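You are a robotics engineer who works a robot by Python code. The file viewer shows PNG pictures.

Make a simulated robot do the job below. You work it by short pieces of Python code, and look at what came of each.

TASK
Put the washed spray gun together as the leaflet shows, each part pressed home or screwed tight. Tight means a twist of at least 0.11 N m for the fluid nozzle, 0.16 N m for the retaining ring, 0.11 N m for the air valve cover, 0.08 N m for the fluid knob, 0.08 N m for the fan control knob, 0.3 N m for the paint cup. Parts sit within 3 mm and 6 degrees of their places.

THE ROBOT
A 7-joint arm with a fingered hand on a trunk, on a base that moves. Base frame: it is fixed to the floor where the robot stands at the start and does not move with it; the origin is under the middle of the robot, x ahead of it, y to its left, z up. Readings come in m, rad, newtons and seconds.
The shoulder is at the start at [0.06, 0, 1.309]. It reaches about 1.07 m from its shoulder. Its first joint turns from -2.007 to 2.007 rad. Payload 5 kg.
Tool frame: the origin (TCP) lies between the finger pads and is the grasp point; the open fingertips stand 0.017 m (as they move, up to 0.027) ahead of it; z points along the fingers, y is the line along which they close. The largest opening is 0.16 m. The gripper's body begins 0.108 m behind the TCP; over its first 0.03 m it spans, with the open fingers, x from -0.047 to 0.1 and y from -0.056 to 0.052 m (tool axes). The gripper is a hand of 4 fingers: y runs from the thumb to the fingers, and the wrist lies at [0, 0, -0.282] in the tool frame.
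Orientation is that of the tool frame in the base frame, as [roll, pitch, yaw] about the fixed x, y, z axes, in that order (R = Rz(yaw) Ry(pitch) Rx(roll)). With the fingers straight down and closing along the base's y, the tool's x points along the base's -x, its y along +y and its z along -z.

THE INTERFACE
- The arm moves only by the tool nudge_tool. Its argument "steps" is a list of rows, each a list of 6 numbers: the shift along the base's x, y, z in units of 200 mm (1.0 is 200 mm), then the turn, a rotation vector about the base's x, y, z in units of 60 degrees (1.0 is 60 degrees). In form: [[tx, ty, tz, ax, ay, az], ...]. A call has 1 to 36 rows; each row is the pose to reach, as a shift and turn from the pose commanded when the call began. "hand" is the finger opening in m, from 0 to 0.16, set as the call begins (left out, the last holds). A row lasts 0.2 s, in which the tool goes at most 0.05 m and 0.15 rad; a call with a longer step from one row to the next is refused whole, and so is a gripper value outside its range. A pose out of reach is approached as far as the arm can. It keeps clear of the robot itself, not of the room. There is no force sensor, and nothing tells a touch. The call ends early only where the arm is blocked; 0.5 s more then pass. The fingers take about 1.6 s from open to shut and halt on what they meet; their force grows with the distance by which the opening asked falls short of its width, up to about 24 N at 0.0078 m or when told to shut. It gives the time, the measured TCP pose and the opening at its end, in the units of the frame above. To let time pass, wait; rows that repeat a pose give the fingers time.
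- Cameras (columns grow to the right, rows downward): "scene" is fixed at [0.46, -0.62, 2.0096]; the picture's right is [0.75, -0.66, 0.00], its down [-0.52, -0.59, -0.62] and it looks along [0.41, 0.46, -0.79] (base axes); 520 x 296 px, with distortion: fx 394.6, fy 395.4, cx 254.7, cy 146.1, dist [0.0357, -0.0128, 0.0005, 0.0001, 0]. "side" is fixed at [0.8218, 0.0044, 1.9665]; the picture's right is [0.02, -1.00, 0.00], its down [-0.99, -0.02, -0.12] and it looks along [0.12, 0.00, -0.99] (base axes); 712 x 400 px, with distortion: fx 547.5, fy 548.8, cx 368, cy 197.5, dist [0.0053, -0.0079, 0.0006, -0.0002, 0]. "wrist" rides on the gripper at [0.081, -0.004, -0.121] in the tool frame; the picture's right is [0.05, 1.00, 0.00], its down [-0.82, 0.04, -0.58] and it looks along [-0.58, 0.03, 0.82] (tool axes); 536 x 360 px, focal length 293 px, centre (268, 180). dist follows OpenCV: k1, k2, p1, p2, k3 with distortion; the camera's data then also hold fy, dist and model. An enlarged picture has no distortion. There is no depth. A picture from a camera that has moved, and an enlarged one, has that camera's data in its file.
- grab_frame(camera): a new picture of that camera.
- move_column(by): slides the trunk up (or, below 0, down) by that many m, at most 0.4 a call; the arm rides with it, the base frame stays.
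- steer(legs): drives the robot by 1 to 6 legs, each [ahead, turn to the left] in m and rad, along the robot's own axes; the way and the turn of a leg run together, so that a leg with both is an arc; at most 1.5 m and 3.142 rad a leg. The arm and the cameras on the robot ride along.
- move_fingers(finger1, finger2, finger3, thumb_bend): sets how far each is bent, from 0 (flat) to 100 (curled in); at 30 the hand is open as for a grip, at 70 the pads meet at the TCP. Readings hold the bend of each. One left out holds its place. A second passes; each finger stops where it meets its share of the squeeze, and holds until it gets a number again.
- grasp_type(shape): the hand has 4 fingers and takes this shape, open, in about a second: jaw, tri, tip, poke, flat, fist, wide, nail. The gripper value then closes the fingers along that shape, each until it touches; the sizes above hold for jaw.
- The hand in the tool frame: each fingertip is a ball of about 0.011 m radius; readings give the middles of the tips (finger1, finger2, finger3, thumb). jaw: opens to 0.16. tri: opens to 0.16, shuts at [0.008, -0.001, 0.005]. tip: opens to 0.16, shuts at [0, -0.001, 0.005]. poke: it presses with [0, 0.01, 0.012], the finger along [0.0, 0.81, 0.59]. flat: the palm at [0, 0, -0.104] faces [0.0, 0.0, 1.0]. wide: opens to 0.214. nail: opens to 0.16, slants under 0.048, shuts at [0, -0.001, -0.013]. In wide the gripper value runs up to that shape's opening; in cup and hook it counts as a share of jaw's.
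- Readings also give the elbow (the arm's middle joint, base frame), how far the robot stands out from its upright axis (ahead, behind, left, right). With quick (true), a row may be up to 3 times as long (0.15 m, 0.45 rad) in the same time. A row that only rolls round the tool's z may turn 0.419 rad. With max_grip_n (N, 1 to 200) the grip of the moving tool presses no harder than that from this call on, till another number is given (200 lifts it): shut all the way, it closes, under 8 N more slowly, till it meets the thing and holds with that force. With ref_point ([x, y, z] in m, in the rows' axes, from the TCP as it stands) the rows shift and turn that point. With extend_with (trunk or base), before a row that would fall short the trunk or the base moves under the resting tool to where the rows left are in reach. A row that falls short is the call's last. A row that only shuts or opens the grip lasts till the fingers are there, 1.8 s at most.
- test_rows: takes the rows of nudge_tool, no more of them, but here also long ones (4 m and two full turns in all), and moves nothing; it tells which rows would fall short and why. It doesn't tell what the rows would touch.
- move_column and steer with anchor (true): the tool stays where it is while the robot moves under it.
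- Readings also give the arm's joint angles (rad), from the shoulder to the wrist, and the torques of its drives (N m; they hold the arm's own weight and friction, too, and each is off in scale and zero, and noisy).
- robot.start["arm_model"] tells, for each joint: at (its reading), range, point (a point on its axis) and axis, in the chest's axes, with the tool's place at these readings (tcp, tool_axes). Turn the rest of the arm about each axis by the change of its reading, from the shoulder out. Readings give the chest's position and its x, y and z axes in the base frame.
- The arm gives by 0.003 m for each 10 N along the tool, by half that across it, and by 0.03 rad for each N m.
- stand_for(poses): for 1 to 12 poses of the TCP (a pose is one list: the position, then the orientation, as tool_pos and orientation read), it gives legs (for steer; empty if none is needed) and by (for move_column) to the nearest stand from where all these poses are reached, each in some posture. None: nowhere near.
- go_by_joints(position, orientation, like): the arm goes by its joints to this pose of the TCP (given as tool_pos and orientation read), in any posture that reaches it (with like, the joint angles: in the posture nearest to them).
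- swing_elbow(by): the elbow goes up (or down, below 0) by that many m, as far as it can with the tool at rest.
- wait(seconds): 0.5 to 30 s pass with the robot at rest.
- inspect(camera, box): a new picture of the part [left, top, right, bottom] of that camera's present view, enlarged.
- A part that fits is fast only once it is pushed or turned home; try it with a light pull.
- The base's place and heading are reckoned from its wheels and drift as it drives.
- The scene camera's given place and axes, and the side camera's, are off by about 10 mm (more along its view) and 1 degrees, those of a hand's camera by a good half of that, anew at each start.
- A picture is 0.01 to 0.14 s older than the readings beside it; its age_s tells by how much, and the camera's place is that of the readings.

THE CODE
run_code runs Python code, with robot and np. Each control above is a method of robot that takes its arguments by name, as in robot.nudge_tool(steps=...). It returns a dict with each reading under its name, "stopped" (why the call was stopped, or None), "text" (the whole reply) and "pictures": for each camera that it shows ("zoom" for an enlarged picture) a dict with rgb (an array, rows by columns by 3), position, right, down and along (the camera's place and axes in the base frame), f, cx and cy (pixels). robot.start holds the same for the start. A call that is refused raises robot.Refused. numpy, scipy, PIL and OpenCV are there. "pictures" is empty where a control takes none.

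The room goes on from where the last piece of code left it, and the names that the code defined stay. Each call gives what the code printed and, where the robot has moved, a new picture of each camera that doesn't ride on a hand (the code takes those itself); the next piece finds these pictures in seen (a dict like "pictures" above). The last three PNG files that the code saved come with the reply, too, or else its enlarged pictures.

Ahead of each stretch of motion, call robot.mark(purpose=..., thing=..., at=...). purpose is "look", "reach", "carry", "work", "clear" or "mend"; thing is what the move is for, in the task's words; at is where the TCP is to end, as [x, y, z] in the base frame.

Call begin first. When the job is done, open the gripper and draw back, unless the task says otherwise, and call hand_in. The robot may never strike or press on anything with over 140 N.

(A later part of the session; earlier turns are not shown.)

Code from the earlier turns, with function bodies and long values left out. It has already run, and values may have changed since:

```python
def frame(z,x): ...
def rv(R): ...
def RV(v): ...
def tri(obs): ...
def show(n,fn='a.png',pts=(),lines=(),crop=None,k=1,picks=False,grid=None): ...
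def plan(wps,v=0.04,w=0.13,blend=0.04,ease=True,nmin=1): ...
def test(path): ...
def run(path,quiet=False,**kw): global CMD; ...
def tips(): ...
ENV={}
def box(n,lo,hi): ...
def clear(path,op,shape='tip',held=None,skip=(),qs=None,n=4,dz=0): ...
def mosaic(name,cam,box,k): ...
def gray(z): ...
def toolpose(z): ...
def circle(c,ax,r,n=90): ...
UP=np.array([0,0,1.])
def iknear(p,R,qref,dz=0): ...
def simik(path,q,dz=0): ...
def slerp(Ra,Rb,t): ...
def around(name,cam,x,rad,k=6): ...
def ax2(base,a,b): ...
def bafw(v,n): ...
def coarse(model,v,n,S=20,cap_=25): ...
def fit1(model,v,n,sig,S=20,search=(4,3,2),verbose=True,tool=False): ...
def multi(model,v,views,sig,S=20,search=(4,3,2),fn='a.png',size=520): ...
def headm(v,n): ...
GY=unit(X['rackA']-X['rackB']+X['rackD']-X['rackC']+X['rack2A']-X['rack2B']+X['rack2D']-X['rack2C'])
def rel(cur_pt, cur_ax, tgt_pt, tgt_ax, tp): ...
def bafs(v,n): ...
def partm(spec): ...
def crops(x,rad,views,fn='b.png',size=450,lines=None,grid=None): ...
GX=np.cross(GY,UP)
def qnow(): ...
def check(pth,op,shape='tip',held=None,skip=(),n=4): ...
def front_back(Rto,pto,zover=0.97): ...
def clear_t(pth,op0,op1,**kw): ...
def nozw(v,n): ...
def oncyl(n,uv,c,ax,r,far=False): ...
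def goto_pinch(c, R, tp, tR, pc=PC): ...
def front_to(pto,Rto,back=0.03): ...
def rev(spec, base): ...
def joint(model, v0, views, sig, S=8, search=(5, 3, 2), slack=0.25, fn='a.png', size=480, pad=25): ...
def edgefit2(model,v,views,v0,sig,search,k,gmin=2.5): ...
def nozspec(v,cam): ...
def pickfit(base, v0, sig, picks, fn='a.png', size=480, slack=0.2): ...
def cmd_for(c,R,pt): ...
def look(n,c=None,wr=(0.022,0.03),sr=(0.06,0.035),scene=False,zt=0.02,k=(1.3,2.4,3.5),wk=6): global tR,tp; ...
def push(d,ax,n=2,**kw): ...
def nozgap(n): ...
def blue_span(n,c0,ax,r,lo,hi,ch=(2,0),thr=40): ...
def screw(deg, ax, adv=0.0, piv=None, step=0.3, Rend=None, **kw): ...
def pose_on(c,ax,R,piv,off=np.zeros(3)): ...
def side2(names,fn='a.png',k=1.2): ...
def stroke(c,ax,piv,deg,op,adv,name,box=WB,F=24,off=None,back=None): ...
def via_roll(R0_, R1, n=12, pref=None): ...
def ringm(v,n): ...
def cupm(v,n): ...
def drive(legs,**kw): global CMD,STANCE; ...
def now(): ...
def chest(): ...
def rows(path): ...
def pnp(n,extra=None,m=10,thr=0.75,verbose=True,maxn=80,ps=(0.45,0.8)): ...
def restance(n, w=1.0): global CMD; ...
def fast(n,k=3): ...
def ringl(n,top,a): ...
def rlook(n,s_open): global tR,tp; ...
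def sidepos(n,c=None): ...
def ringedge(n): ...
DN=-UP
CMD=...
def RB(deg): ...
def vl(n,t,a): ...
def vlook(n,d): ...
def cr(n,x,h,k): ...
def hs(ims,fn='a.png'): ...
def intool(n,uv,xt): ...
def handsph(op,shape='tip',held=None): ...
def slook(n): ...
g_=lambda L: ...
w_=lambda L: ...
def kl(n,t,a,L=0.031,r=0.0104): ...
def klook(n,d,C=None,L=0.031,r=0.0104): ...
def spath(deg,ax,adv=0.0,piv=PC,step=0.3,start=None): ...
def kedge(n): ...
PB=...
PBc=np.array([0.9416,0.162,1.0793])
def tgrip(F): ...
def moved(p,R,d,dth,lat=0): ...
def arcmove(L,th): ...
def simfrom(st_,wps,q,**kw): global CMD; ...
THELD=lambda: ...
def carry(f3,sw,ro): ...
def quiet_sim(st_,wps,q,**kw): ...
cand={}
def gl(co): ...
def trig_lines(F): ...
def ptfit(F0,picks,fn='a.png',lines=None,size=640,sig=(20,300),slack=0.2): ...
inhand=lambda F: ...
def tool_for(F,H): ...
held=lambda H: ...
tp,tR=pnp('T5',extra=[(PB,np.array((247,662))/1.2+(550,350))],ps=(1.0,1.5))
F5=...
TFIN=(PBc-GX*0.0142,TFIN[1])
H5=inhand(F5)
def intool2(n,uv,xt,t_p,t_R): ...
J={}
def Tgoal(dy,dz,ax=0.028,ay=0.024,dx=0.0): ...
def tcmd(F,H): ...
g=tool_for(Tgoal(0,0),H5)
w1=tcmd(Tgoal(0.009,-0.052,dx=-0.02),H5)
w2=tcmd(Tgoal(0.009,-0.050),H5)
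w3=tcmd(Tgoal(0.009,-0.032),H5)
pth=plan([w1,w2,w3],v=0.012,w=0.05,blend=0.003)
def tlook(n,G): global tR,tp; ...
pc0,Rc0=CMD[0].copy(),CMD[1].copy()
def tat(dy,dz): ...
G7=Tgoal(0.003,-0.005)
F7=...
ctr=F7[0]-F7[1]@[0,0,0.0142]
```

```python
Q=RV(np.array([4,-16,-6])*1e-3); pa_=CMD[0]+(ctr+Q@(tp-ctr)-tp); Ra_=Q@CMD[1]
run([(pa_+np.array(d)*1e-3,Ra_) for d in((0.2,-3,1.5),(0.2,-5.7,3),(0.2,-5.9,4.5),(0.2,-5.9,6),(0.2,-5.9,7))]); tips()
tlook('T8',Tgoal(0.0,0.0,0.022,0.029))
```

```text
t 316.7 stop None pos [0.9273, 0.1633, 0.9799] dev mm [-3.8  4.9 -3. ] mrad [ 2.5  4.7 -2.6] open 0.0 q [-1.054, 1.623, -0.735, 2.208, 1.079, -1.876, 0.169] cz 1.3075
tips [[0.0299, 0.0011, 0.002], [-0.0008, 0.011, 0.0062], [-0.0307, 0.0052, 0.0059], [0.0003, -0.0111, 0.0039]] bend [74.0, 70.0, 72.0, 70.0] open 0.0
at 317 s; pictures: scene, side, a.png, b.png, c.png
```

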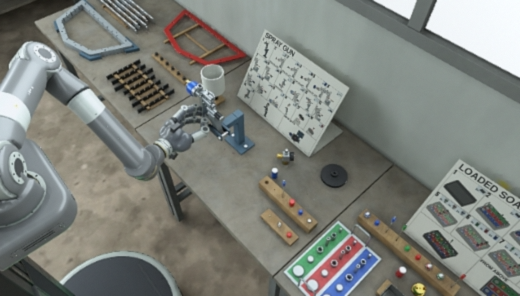

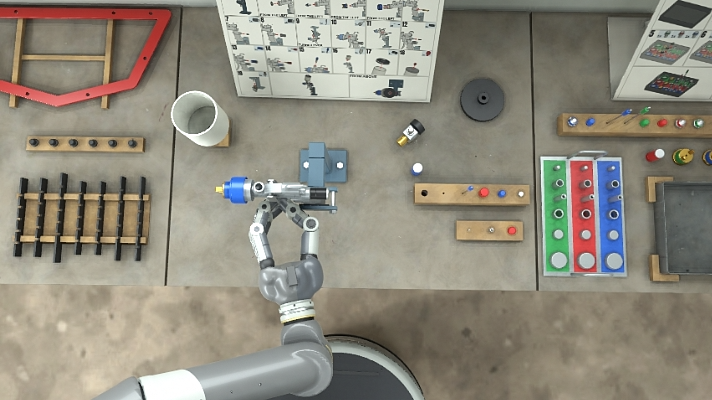

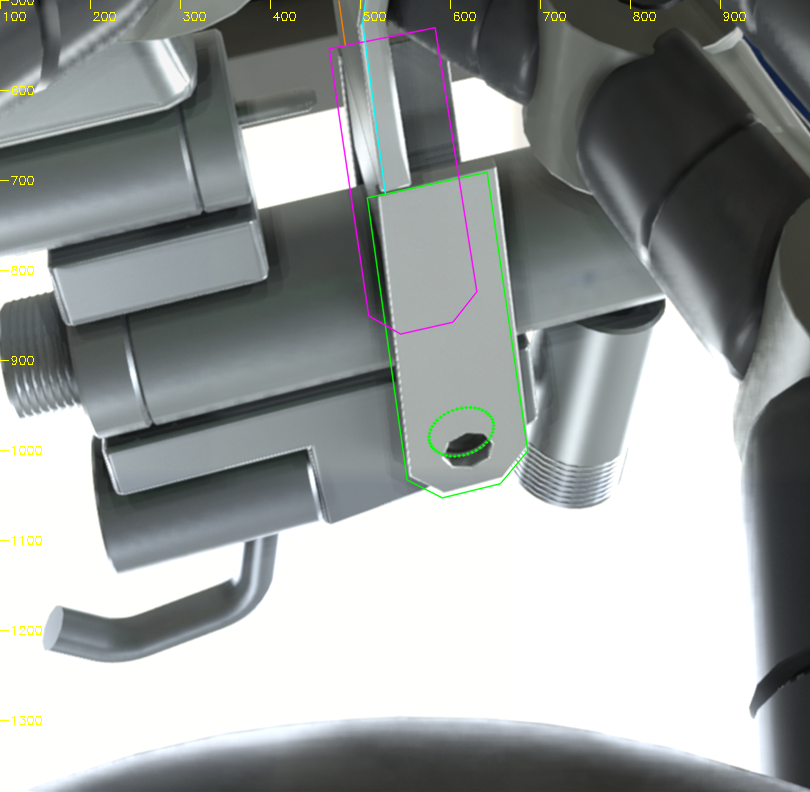

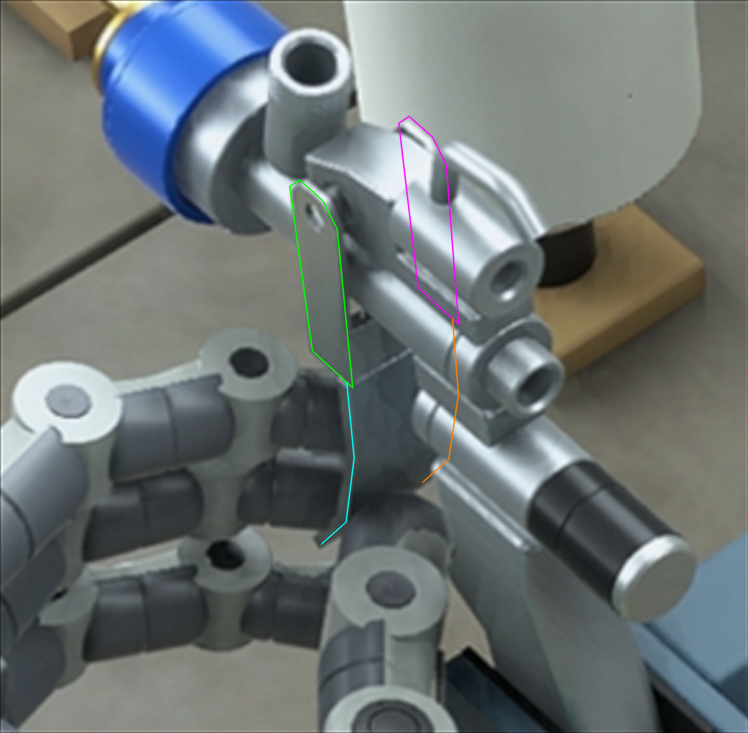

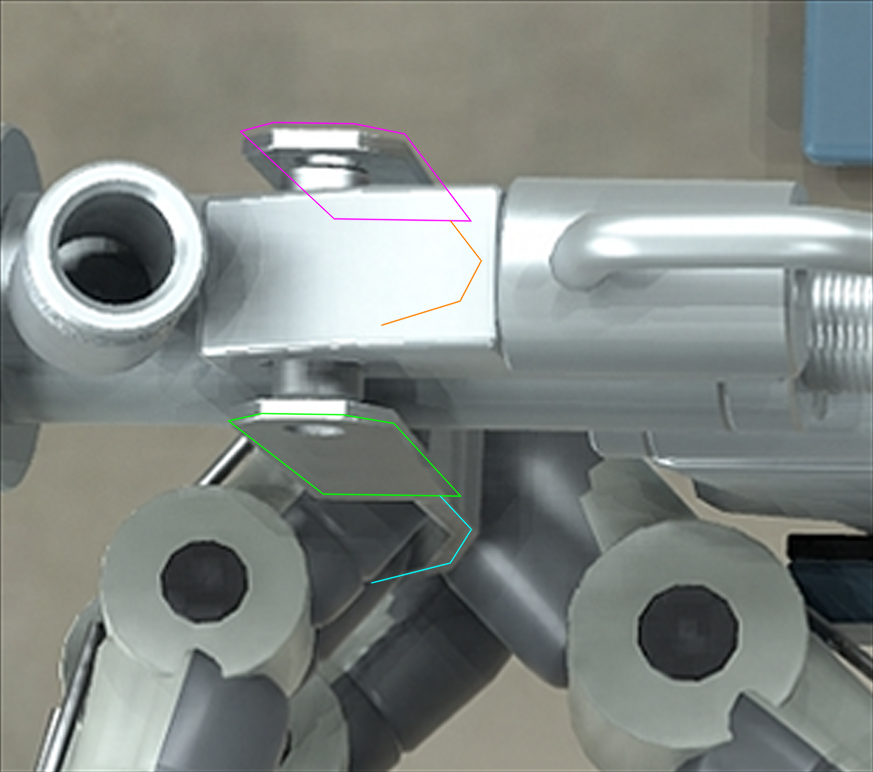

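```python
robot.mark(purpose='work',thing='trigger',at=[0.928,0.163,0.982])
p0=CMD[0].copy(); run([(p0+np.array(d)*1e-3,CMD[1]) for d in((0,0.3,1.2),(0,0.5,2.4))]); tips()
tlook('T9',Tgoal(0.0,0.0,0.0,0.0))
```

```text
t 317.2 stop None pos [0.9272, 0.1634, 0.98] dev mm [-3.9  4.5 -5.3] mrad [ 3.8  6.2 -1.6] open 0.0 q [-1.054, 1.621, -0.735, 2.21, 1.077, -1.878, 0.171] cz 1.3075
tips [[0.0299, 0.0011, 0.002], [-0.0008, 0.011, 0.0062], [-0.0307, 0.0052, 0.0059], [0.0007, -0.012, 0.0034]] bend [74.0, 70.0, 72.0, 70.0] open 0.0
at 317 s; pictures: scene, side, a.png, b.png, c.png
```

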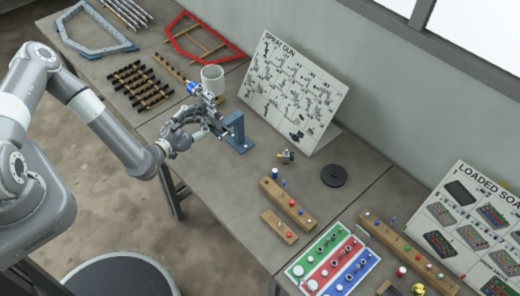

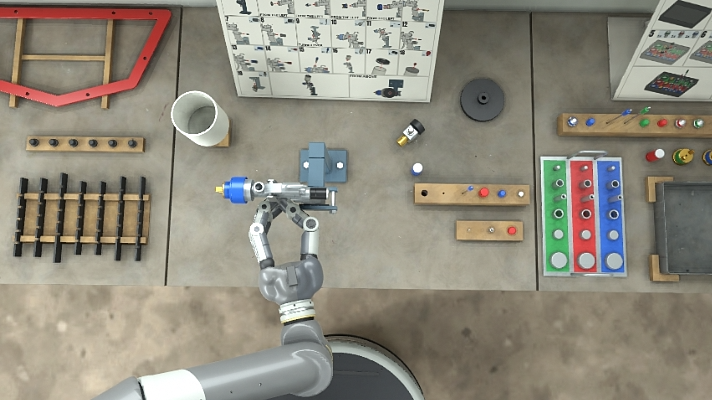

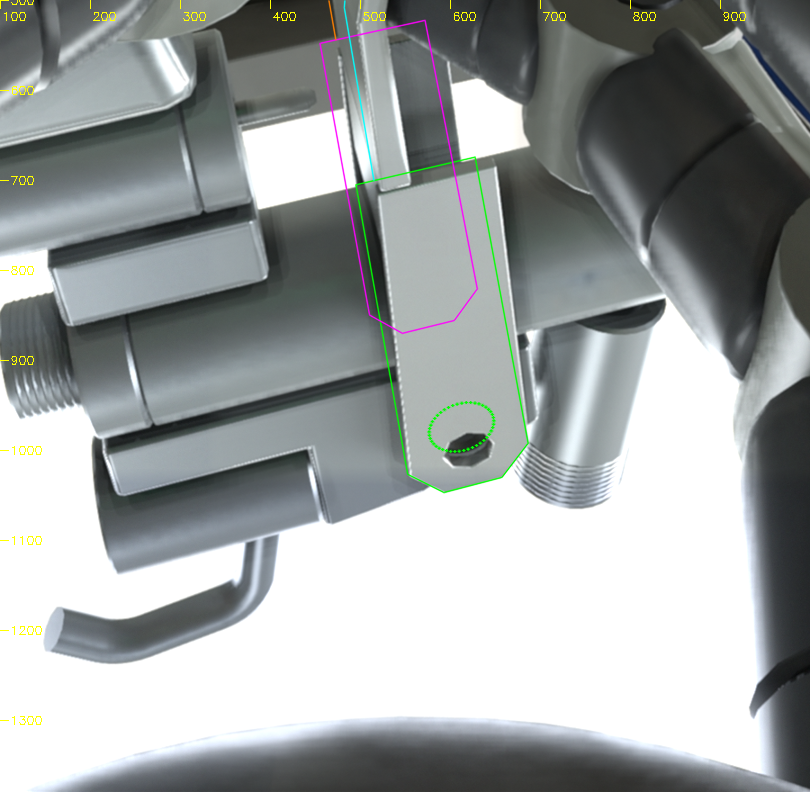

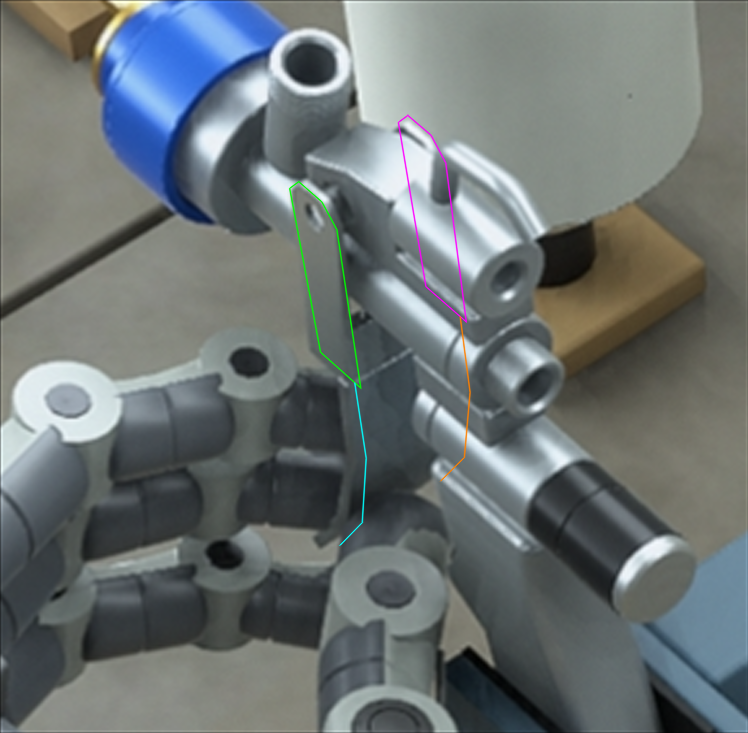

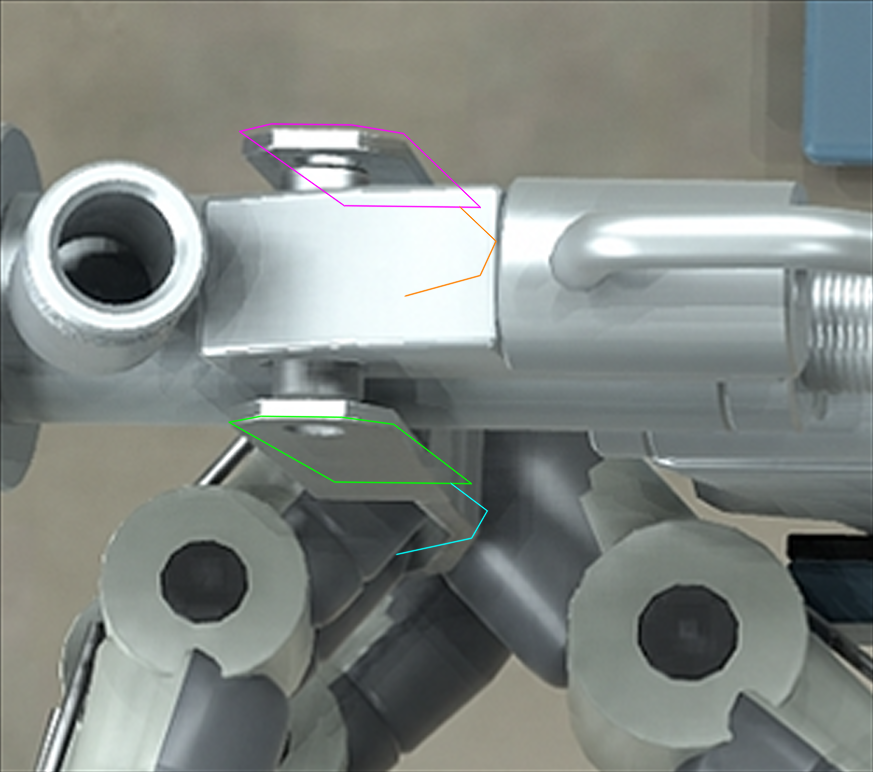

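```python
F9=ptfit(Tgoal(0,0),{'T9':(0.9,(100,500),[((0,0,0),(467,450)),((46.2,6,0),(495,166)),((46.2,-8,0),(378,194)),((-2,8,0),(527,445))]),
'T9s':(2.8,(0,0),[((-7,0,-1),(304,406)),((-7,0,-27.4),(318,138)),((46.2,6,0),(310,499))]),
'T9c':(2.6,(0,0),[((0,0,0),(314,212)),((46.2,6,0),(309,356))])},lines=None,slack=0.3,sig=(20,30))
ctr=F9[0]-F9[1]@[0,0,0.0142]; print('hole off',(ctr-PBc)*1000,'rot',rv(F9[1]@TFIN[1].T)*1000)
x,e=tri([('T5s',np.array((388,630))/2.2),('T5c',np.array((287,462))/2.2)]); print('web top',np.linalg.solve(F5[1],x-F5[0])*1000,e)
t_p,t_R=toolpose('T9'); print('thumb ball',t_p+t_R@[0,-0.012,0.003],'knuckle',t_p+t_R@J['thj'],t_p+t_R@(J['thj']*[-1,1,1]))
show('T9','a.png',k=1.4,crop=(100,100,750,800),grid=100); show('T9c','b.png',k=6,crop=(100,60,220,250))
```

```text
fit [ -0.1   0.1  -0.1  13.5  17.2 -29.9  -0.1   0.   -0.2   0.1   0.1   0.1] sd [0.23 0.23 0.39 2.05 2.72 7.98] 
 res [ 0.1 -0.2  1.   0.9 -1.8 -0.8  0.5  0.1 -0.7 -0.2  1.2 -0.1  0.1  0.  -0.1  1.2 -0.3 -2.6]
hole off [-0.0992 -0.2784 -0.3001] rot [ 41.8221  40.7839 -29.9735]
web top [29.8245 -7.0777 -1.9659] [0.12 0.23]
thumb ball [0.9319 0.1553 0.9773] knuckle [0.9171 0.137  0.9911] [0.9126 0.1407 0.9647]
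at 317 s; pictures: a.png, b.png
```

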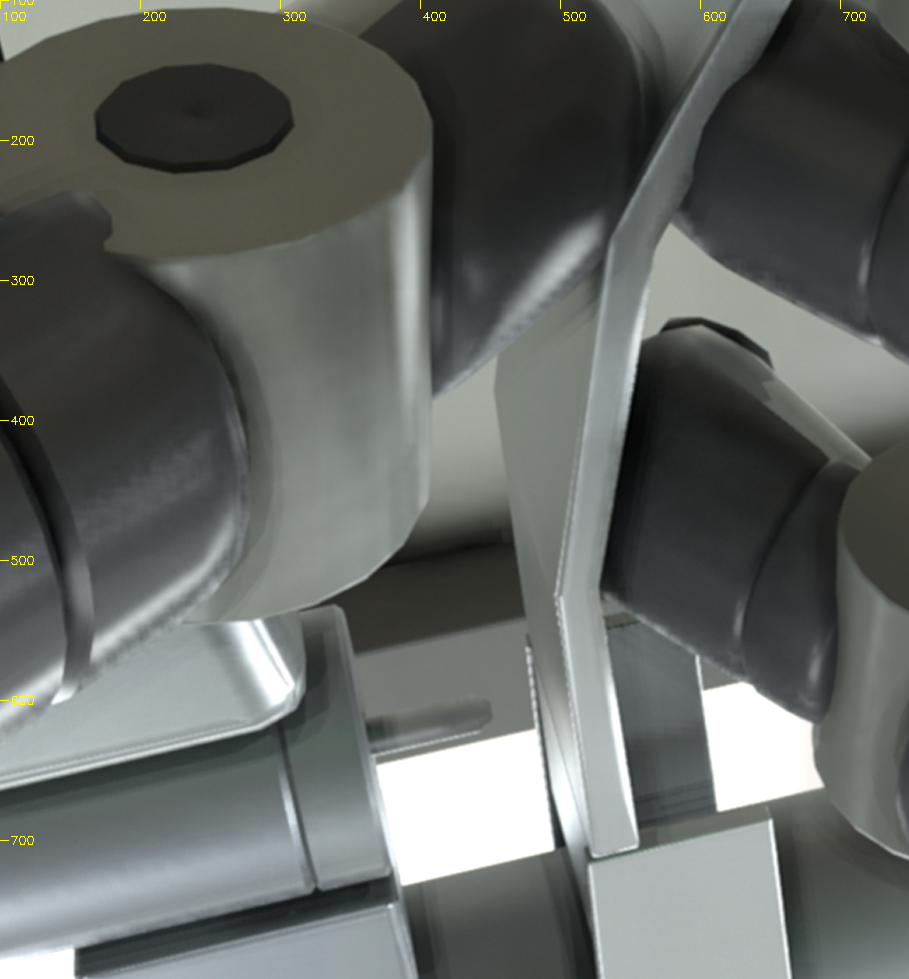

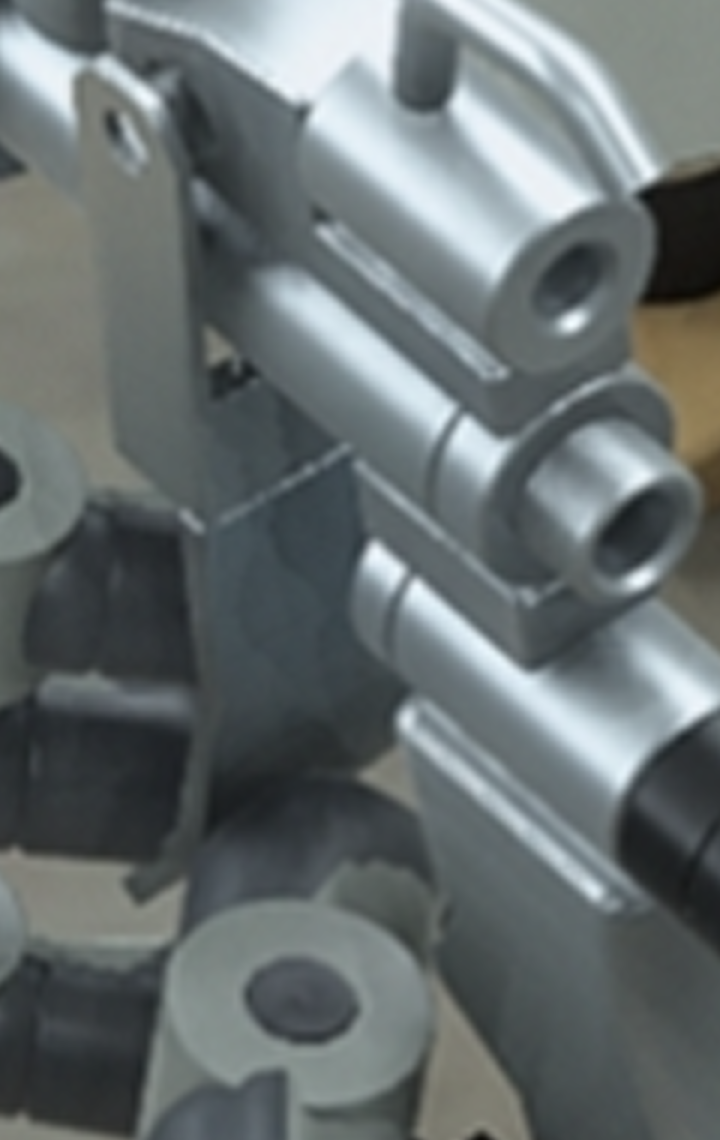

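```python
p0=CMD[0].copy(); run([(p0+np.array([-0.5,1.0,-1.8])*1e-3,CMD[1])]*3,hand=0.010); tips()
tlook('T10',Tgoal(0.0,0.0,0.0,0.0))
```

```text
t 318.3 stop None pos [0.9268, 0.1649, 0.9791] dev mm [-3.8  5.  -4.4] mrad [4.1 7.3 0.5] open 0.0076 q [-1.058, 1.618, -0.733, 2.208, 1.077, -1.871, 0.164] cz 1.3076
tips [[0.0292, 0.0062, 0.0021], [-0.0001, 0.0148, 0.0068], [-0.0302, 0.0102, 0.0065], [0.0, -0.0143, 0.0036]] bend [72.0, 68.0, 70.0, 68.0] open 0.0076
at 318 s; pictures: scene, side, a.png, b.png, c.png
```

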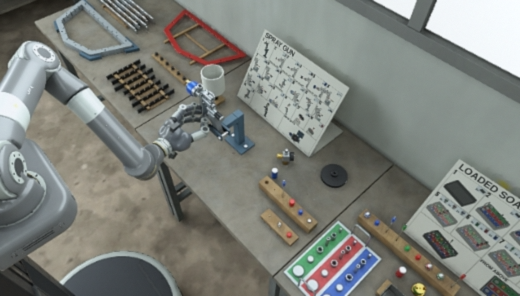

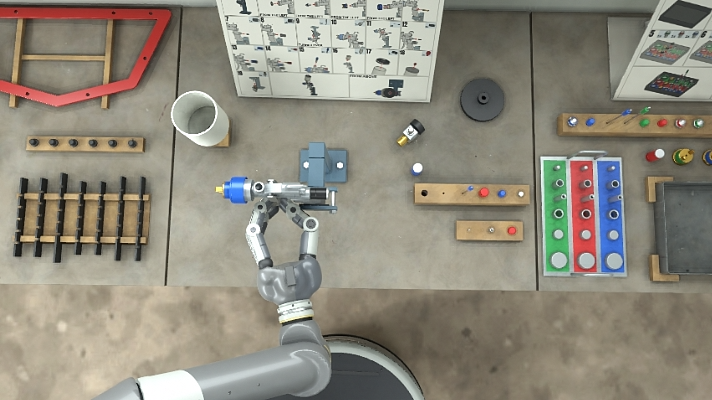

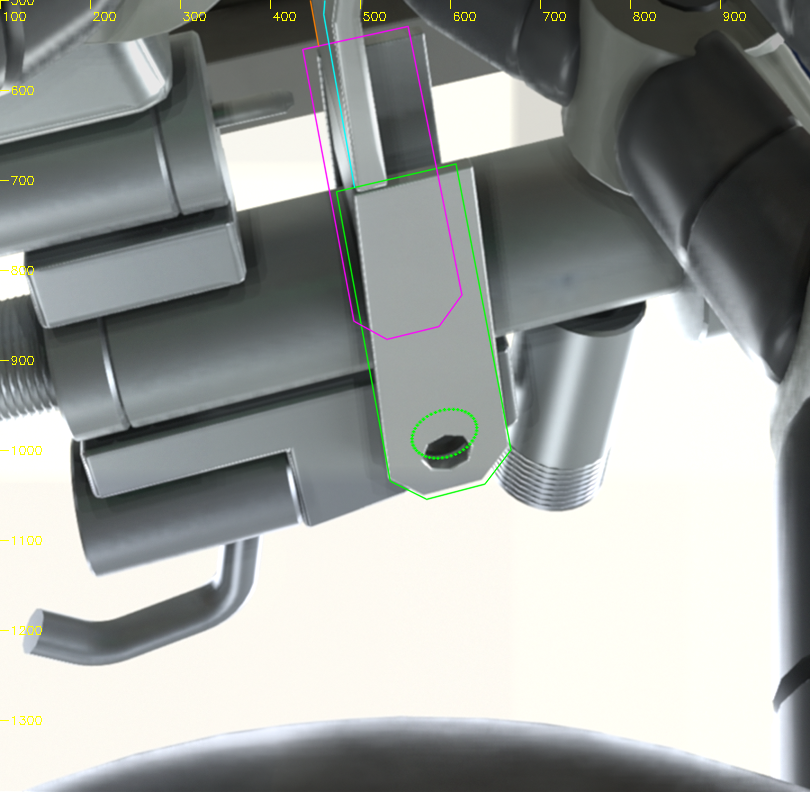

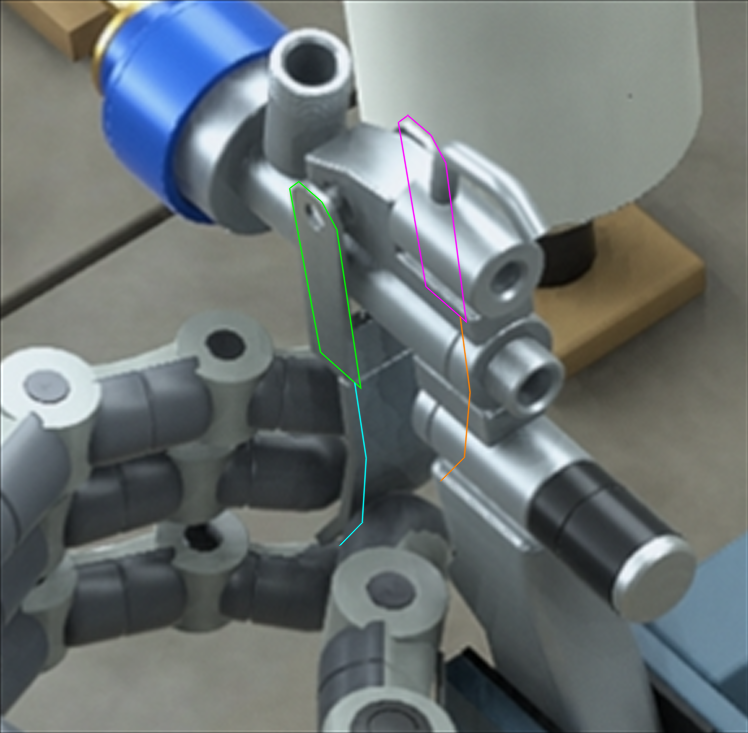

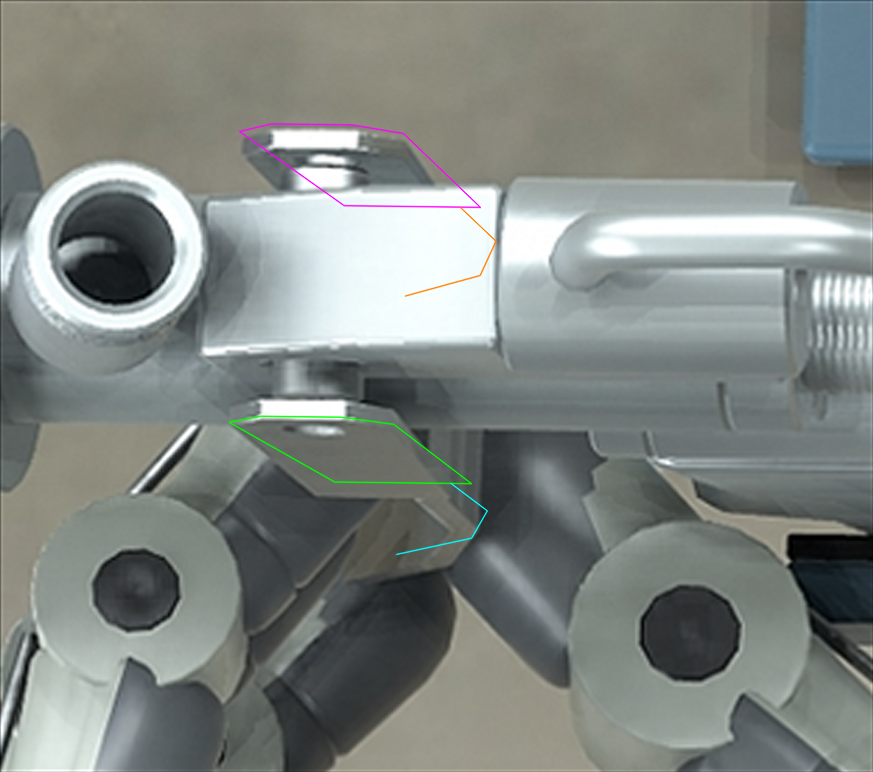

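```python
robot.mark(purpose='clear',thing='trigger',at=[0.885,0.165,0.98])
p0=CMD[0].copy(); run([(p0+np.array(d)*1e-3,CMD[1]) for d in((-2.5,0.5,-0.8),(-6,1.0,-1.3),(-12,1.2,-1.3),(-22,1.2,-1.3),(-34,1.2,-1.3))]); tips()
tlook('T11',Tgoal(0.0,0.0,0.0,0.0))
```

```text
t 319.8 stop None pos [0.8955, 0.1636, 0.9806] dev mm [-1.1  2.4 -1.6] mrad [ 0.3 -2.6  3.1] open 0.0104 q [-1.091, 1.63, -0.689, 2.274, 1.173, -1.953, 0.216] cz 1.3076
tips [[0.0297, 0.0136, 0.0053], [-0.0001, 0.0148, 0.0068], [-0.03, 0.0149, 0.0064], [0.0003, -0.0178, 0.0033]] bend [69.0, 68.0, 68.0, 67.0] open 0.0104
at 320 s; pictures: scene, side, a.png, b.png, c.png
```

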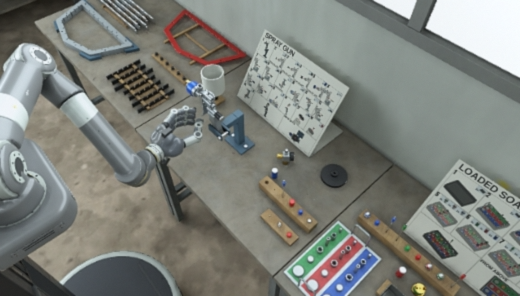

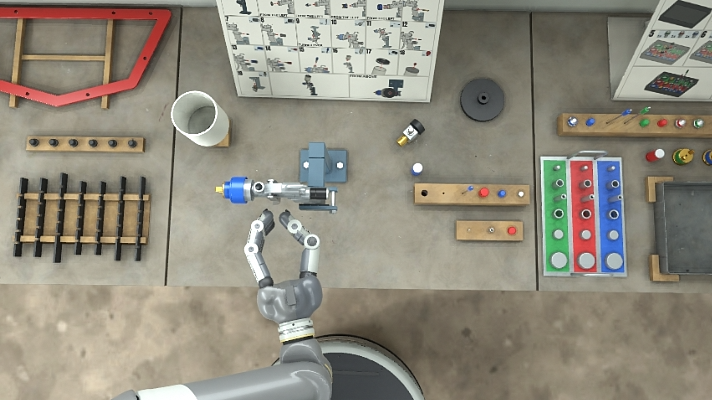

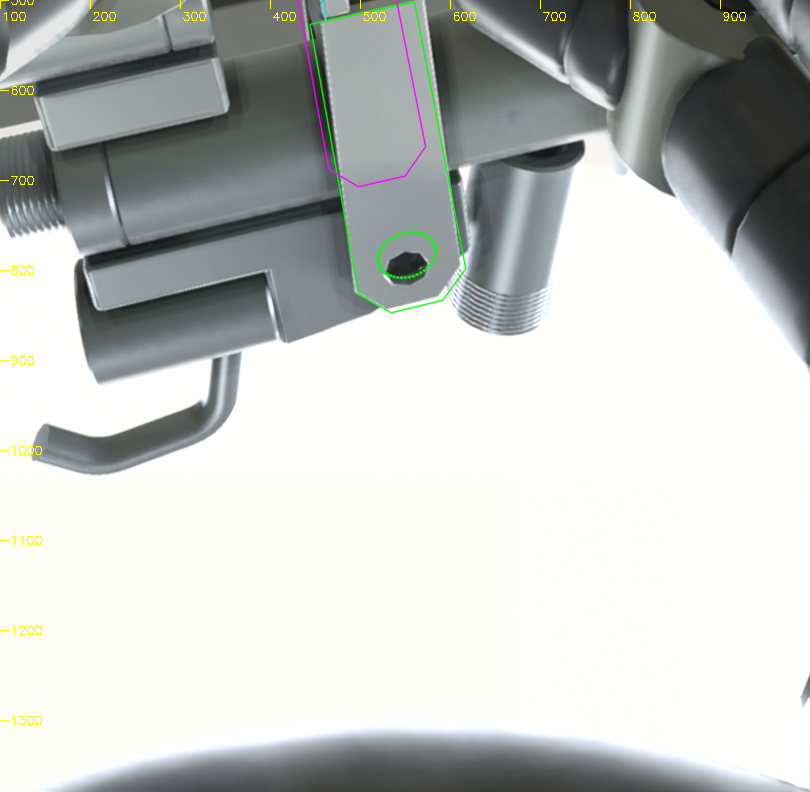

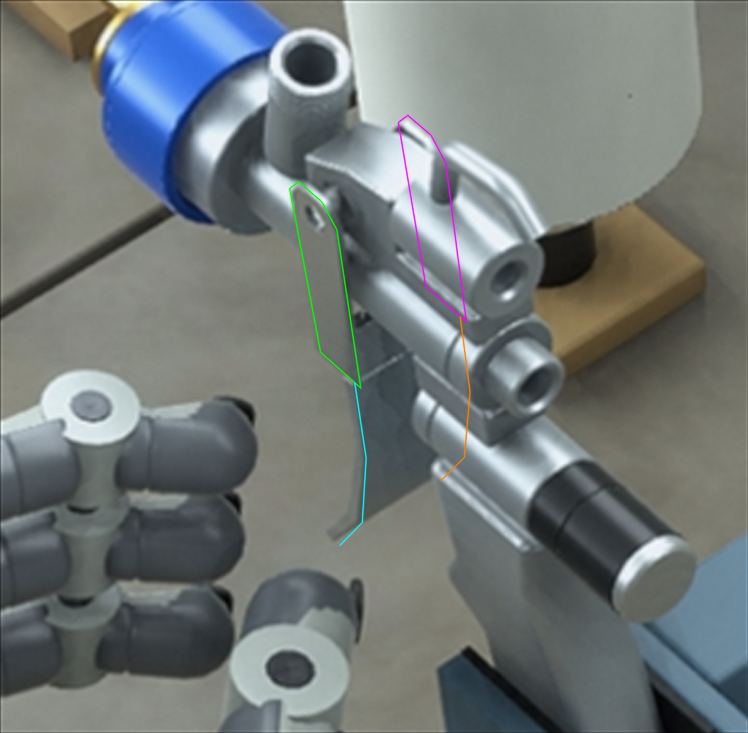

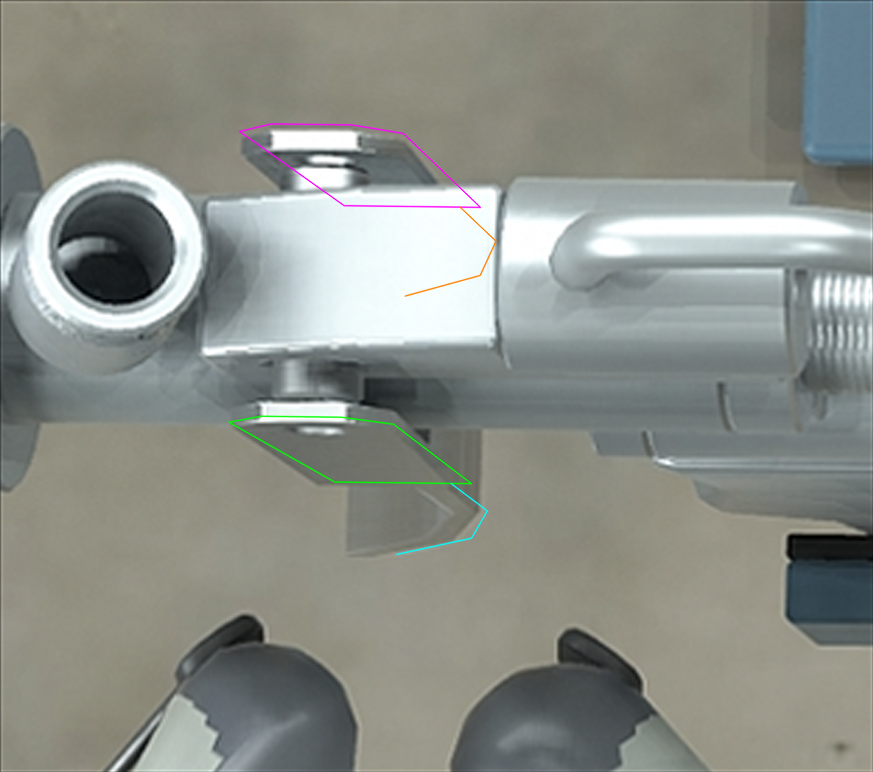

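```python
box('trig_in',[0.927,0.154,1.009],[0.956,0.172,1.087]); box('trig_in2',[0.927,0.157,0.966],[0.956,0.179,1.009])
xp=np.array([0.974,-0.3147,0.843]); RP=frame(DN,[0,1,0]); RPF=frame(GX,GY); print(ENV['tray'])
for pref in(1.5,):
  f2,roll=via_roll(CMD[1],RP,pref=pref); print(roll); pa0=CMD[0]+[-0.045,-0.005,0.005]
  for nm,sw,ro in(('a',(0.35,0.8),(0.35,0.8)),('b',(0.5,0.95),(0.2,0.7)),('c',(0.2,0.7),(0.5,0.95))):
    wps=[(pa0,CMD[1]),(np.array([0.84,0.0,0.99]),f2(sw[0],ro[0])),(np.array([0.89,-0.22,0.99]),f2(sw[1],ro[1])),(np.array([0.96,-0.31,0.95]),RP),(xp+[0,0,0.022],RP)]
    pa,qa,o=quiet_sim(CMD,wps,qnow(),v=0.045,w=0.135,blend=0.04); print(nm,o,test(pa)[:150],clear(pa,0.03,'nail',qs=qa,n=4)); cand[nm]=pa
    f3,_=via_roll(RP,RPF); pe=PBc-GX*0.055
    wps=[(xp+[0,0,0.06],RP),(np.array([0.92,-0.27,1.0]),f3(0.15)),(np.array([0.87,-0.05,1.07]),f3(0.65)),(np.array([0.875,0.14,1.08]),f3(0.98)),(pe,RPF),(PBc-GX*0.012,RPF)]
    pb,qb,o=quiet_sim((xp,RP),wps,qa[-1],v=0.045,w=0.135,blend=0.03); print('    ',o,clear(pb,0.01,'nail',qs=qb,n=4,skip=('pin','rack')))
```

```text
('b', array([ 0.7945, -0.551 ,  0.7975]), array([ 1.0645, -0.361 ,  0.883 ]))
1.635718458734337
a 21 ik 0.0001 minmargin [0.85 0.92 1.04 0.07 1.63 0.73 0.29] qend [ 0.18  1.78 -1.53  0.71 -0.97 -1.65  2.71] every row is in reach [('tray', 'f3', 20, 12), ('pin', 'thumb', 20, 30), ('rack', 'thumb', 20, 34), ('filter', 'thumb', 20, 36)]
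     17 ik 0.0001 minmargin [0.89 0.92 1.04 0.   1.59 0.97 0.29] qend [-1.01  1.27 -0.63  2.32  1.17 -1.78  1.25] [('trig_in', 'thumb', 16, -2), ('barrel', 'thumb', 16, 1), ('fanb', 'f2', 16, 4), ('cupport', 'f2', 16, 9)]
b 22 ik 0.0001 minmargin [0.85 0.96 1.07 0.06 1.63 0.82 0.31] qend [ 0.19  1.74 -1.43  0.71 -1.09 -1.61  2.69] every row is in reach [('tray', 'f3', 21, 12), ('cover_in', 'f3', 8, 27), ('pin', 'thumb', 21, 30), ('rack', 'thumb', 21, 34)]
     17 ik 0.0001 minmargin [1.03 0.96 1.14 0.   1.59 0.86 0.31] qend [-0.88  1.18 -0.52  2.32  1.16 -1.9   1.18] [('trig_in', 'thumb', 16, -2), ('barrel', 'thumb', 16, 1), ('fanb', 'f2', 16, 4), ('cupport', 'f2', 16, 9)]
c 22 ik 0.0001 minmargin [0.85 0.84 0.83 0.11 1.59 0.46 0.23] qend [ 0.19  1.86 -1.74  0.71 -0.72 -1.75  2.77] every row is in reach [('tray', 'f3', 21, 12), ('pin', 'thumb', 21, 30), ('rack', 'thumb', 21, 34), ('filter', 'thumb', 21, 36)]
     17 ik 0.0001 minmargin [0.62 0.85 0.83 0.   1.63 0.92 0.23] qend [-1.27  1.49 -0.82  2.32  1.15 -1.51  1.4 ] [('trig_in', 'thumb', 16, -2), ('barrel', 'thumb', 16, 1), ('fanb', 'f2', 16, 4), ('cupport', 'f2', 16, 9)]
at 320 s; pictures: scene, side
```

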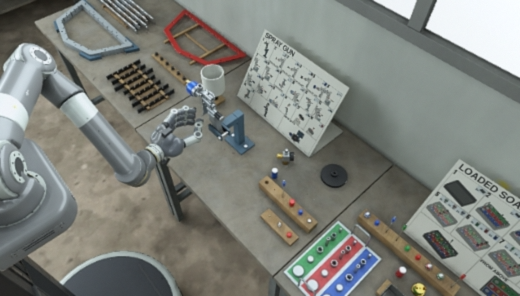

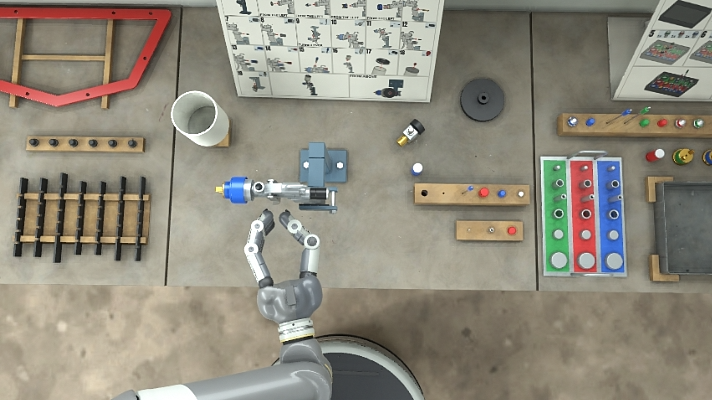

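```python
import inspect
from PIL import Image
r1=robot.grab_frame(camera='side'); r2=robot.grab_frame(camera='scene'); r3=robot.grab_frame(camera='wrist')
Image.fromarray(r1['pictures']['side']['rgb']).resize((1424,800),Image.LANCZOS).save('a.png')
Image.fromarray(r2['pictures']['scene']['rgb']).resize((1560,888),Image.LANCZOS).save('b.png')
Image.fromarray(r3['pictures']['wrist']['rgb']).resize((1072,720),Image.LANCZOS).save('c.png')
```

```text
at 320 s; pictures: a.png, b.png, c.png
```

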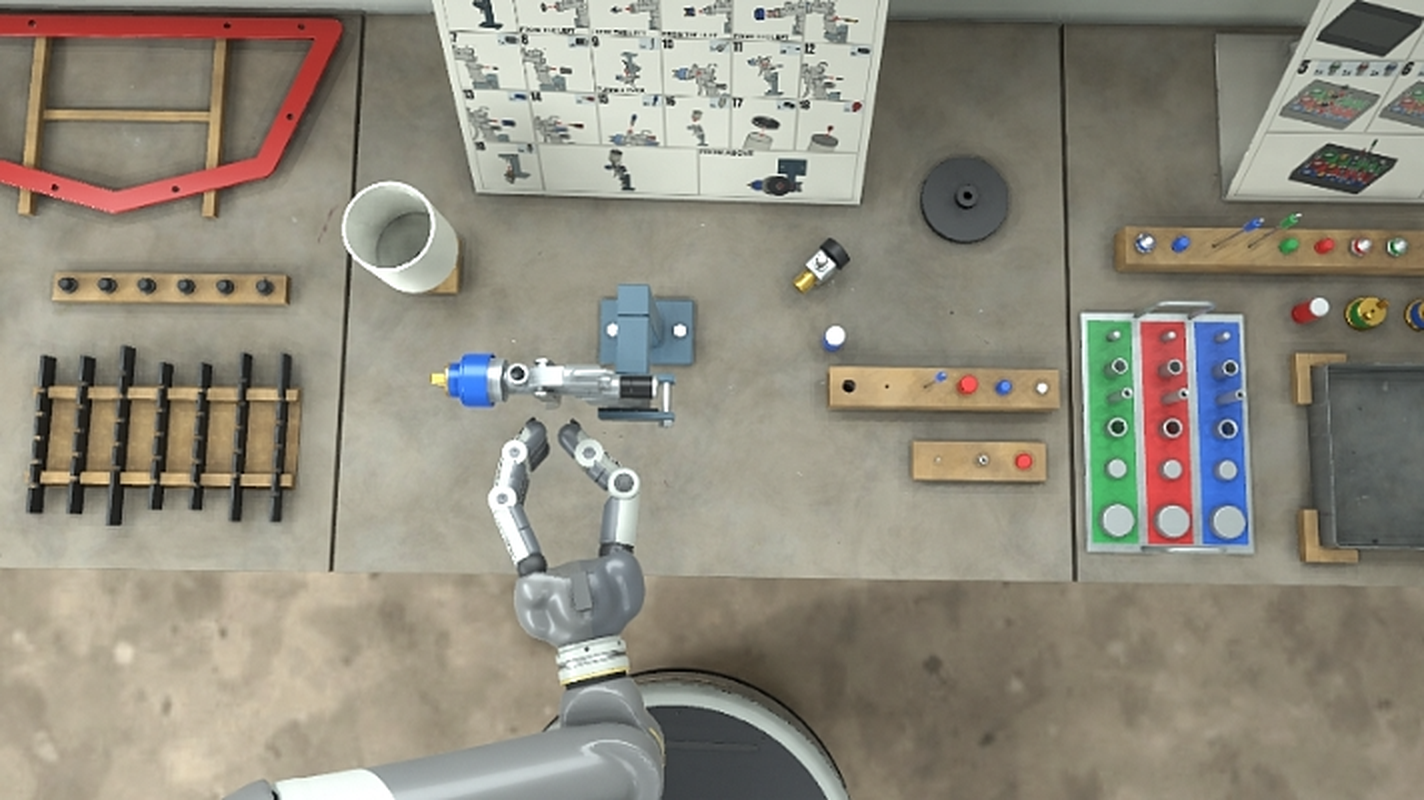

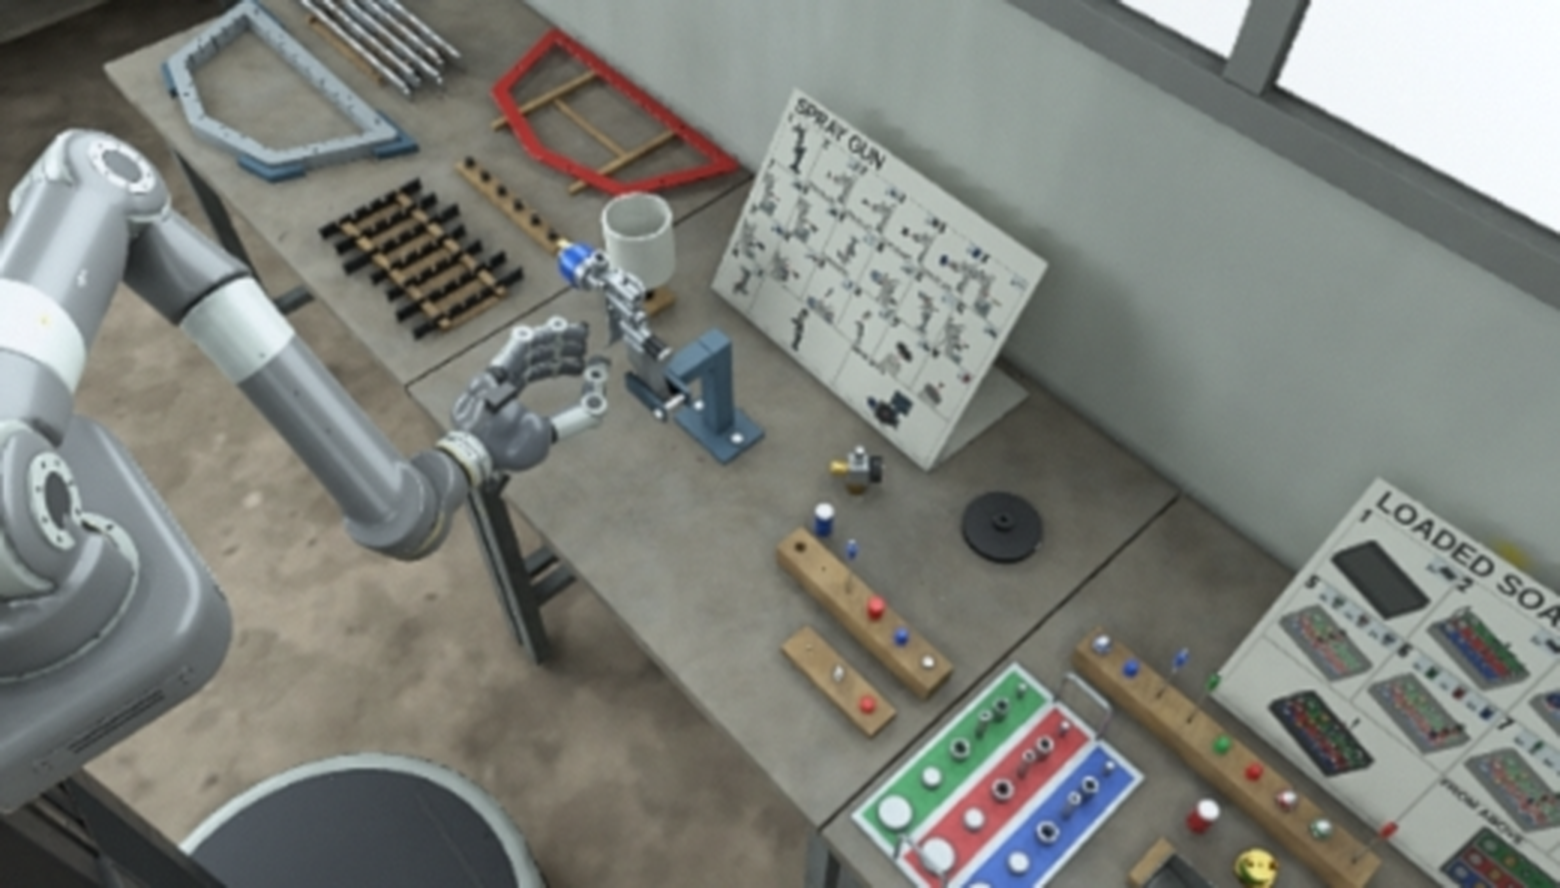

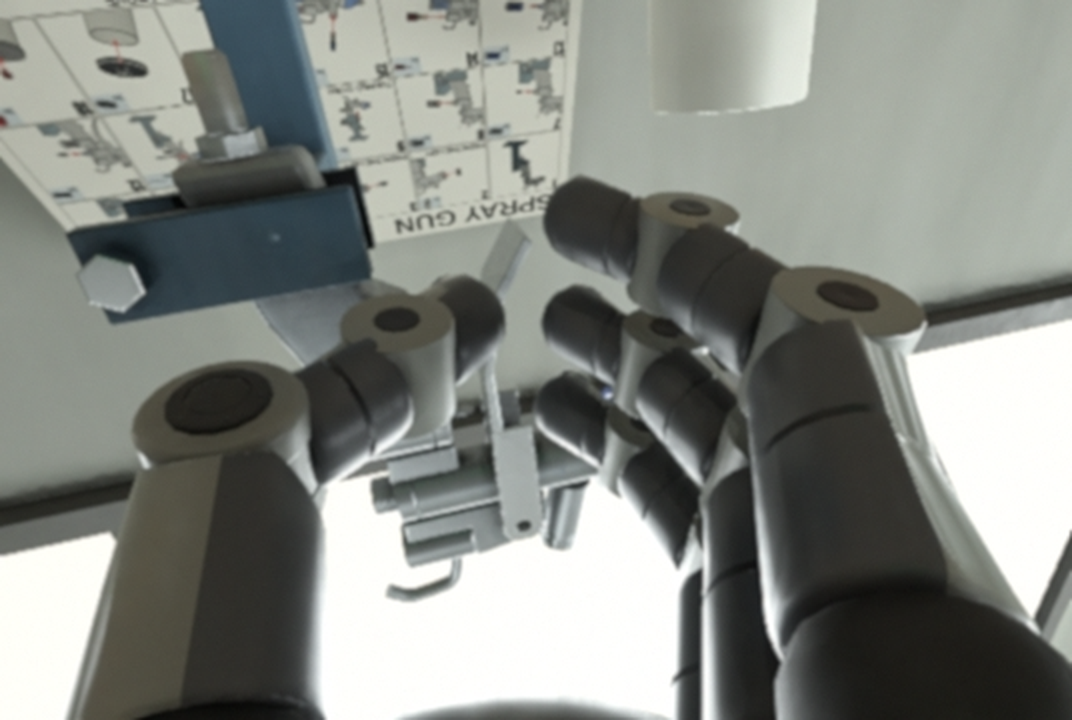

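```python
print(pa0, xp, CMD[0])
for p,R in cand['b']: print(p.round(3),R[:,2].round(2),R[:,0].round(2))
check(cand['b'],0.022,'nail')
around('pin_s','side',np.array(xp),(0.035,0.025)); around('pin_c','scene',np.array(xp),(0.035,0.03))
xp=np.array(xp)
ims=[show('pin_s',None,k=3,lines=[circle(xp,UP,0.006)]),show('pin_c',None,k=4,lines=[circle(xp,UP,0.006),circle(xp-UP*0.007,UP,0.006)])]
hs(ims,'a.png')
```

```text
[0.8515 0.1593 0.9872] [ 0.974  -0.3147  0.843 ] [0.8965 0.1643 0.9822]
[0.875 0.162 0.985] [ 0.96  0.23 -0.13] [-0.16  0.13 -0.98]
[0.85  0.142 0.988] [ 0.95  0.22 -0.2 ] [-0.24  0.15 -0.96]
[0.848 0.116 0.988] [ 0.93  0.2  -0.32] [-0.35  0.18 -0.92]
[0.847 0.09  0.988] [ 0.89  0.18 -0.43] [-0.46  0.2  -0.86]
[0.845 0.064 0.989] [ 0.83  0.17 -0.53] [-0.56  0.23 -0.8 ]
[0.843 0.038 0.989] [ 0.76  0.16 -0.63] [-0.65  0.26 -0.72]
[0.841 0.012 0.99 ] [ 0.68  0.15 -0.72] [-0.72  0.3  -0.62]
[ 0.844 -0.016  0.99 ] [ 0.61  0.13 -0.78] [-0.76  0.36 -0.54]
[ 0.85  -0.044  0.99 ] [ 0.56  0.09 -0.83] [-0.77  0.44 -0.47]
[ 0.856 -0.071  0.99 ] [ 0.49  0.06 -0.87] [-0.75  0.53 -0.39]
[ 0.862 -0.099  0.99 ] [ 0.42  0.03 -0.91] [-0.73  0.6  -0.32]
[ 0.869 -0.126  0.99 ] [ 0.35  0.01 -0.94] [-0.69  0.68 -0.24]
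[ 0.875 -0.154  0.99 ] [ 0.27  0.01 -0.96] [-0.64  0.75 -0.17]
[ 0.881 -0.181  0.99 ] [ 0.19  0.   -0.98] [-0.58  0.81 -0.11]
[ 0.888 -0.209  0.99 ] [ 0.1   0.01 -0.99] [-0.5   0.86 -0.04]
[ 0.901 -0.235  0.984] [ 0.06  0.01 -1.  ] [-0.4   0.92 -0.01]
[ 0.92  -0.258  0.973] [ 0.04  0.01 -1.  ] [-0.28  0.96 -0.01]
[ 0.938 -0.282  0.963] [ 0.02  0.   -1.  ] [-0.15  0.99 -0.  ]
[ 0.956 -0.305  0.95 ] [ 0.  0. -1.] [-0.03  1.   -0.  ]
[ 0.967 -0.312  0.91 ] [ 0.  0. -1.] [0. 1. 0.]
[ 0.972 -0.314  0.878] [ 0.  0. -1.] [0. 1. 0.]
[ 0.974 -0.315  0.865] [ 0.  0. -1.] [0. 1. 0.]
22 every row is in reach ik 0.0001 minmargin [0.85 0.96 1.07 0.06 1.63 0.82 0.31] qend [ 0.19  1.74 -1.43  0.71 -1.09 -1.61  2.69]
   [('tray', 'f3', 21, 12), ('cover_in', 'f3', 8, 27), ('pin', 'thumb', 21, 28), ('rack', 'thumb', 21, 34)]
at 320 s; pictures: scene, side, a.png
```

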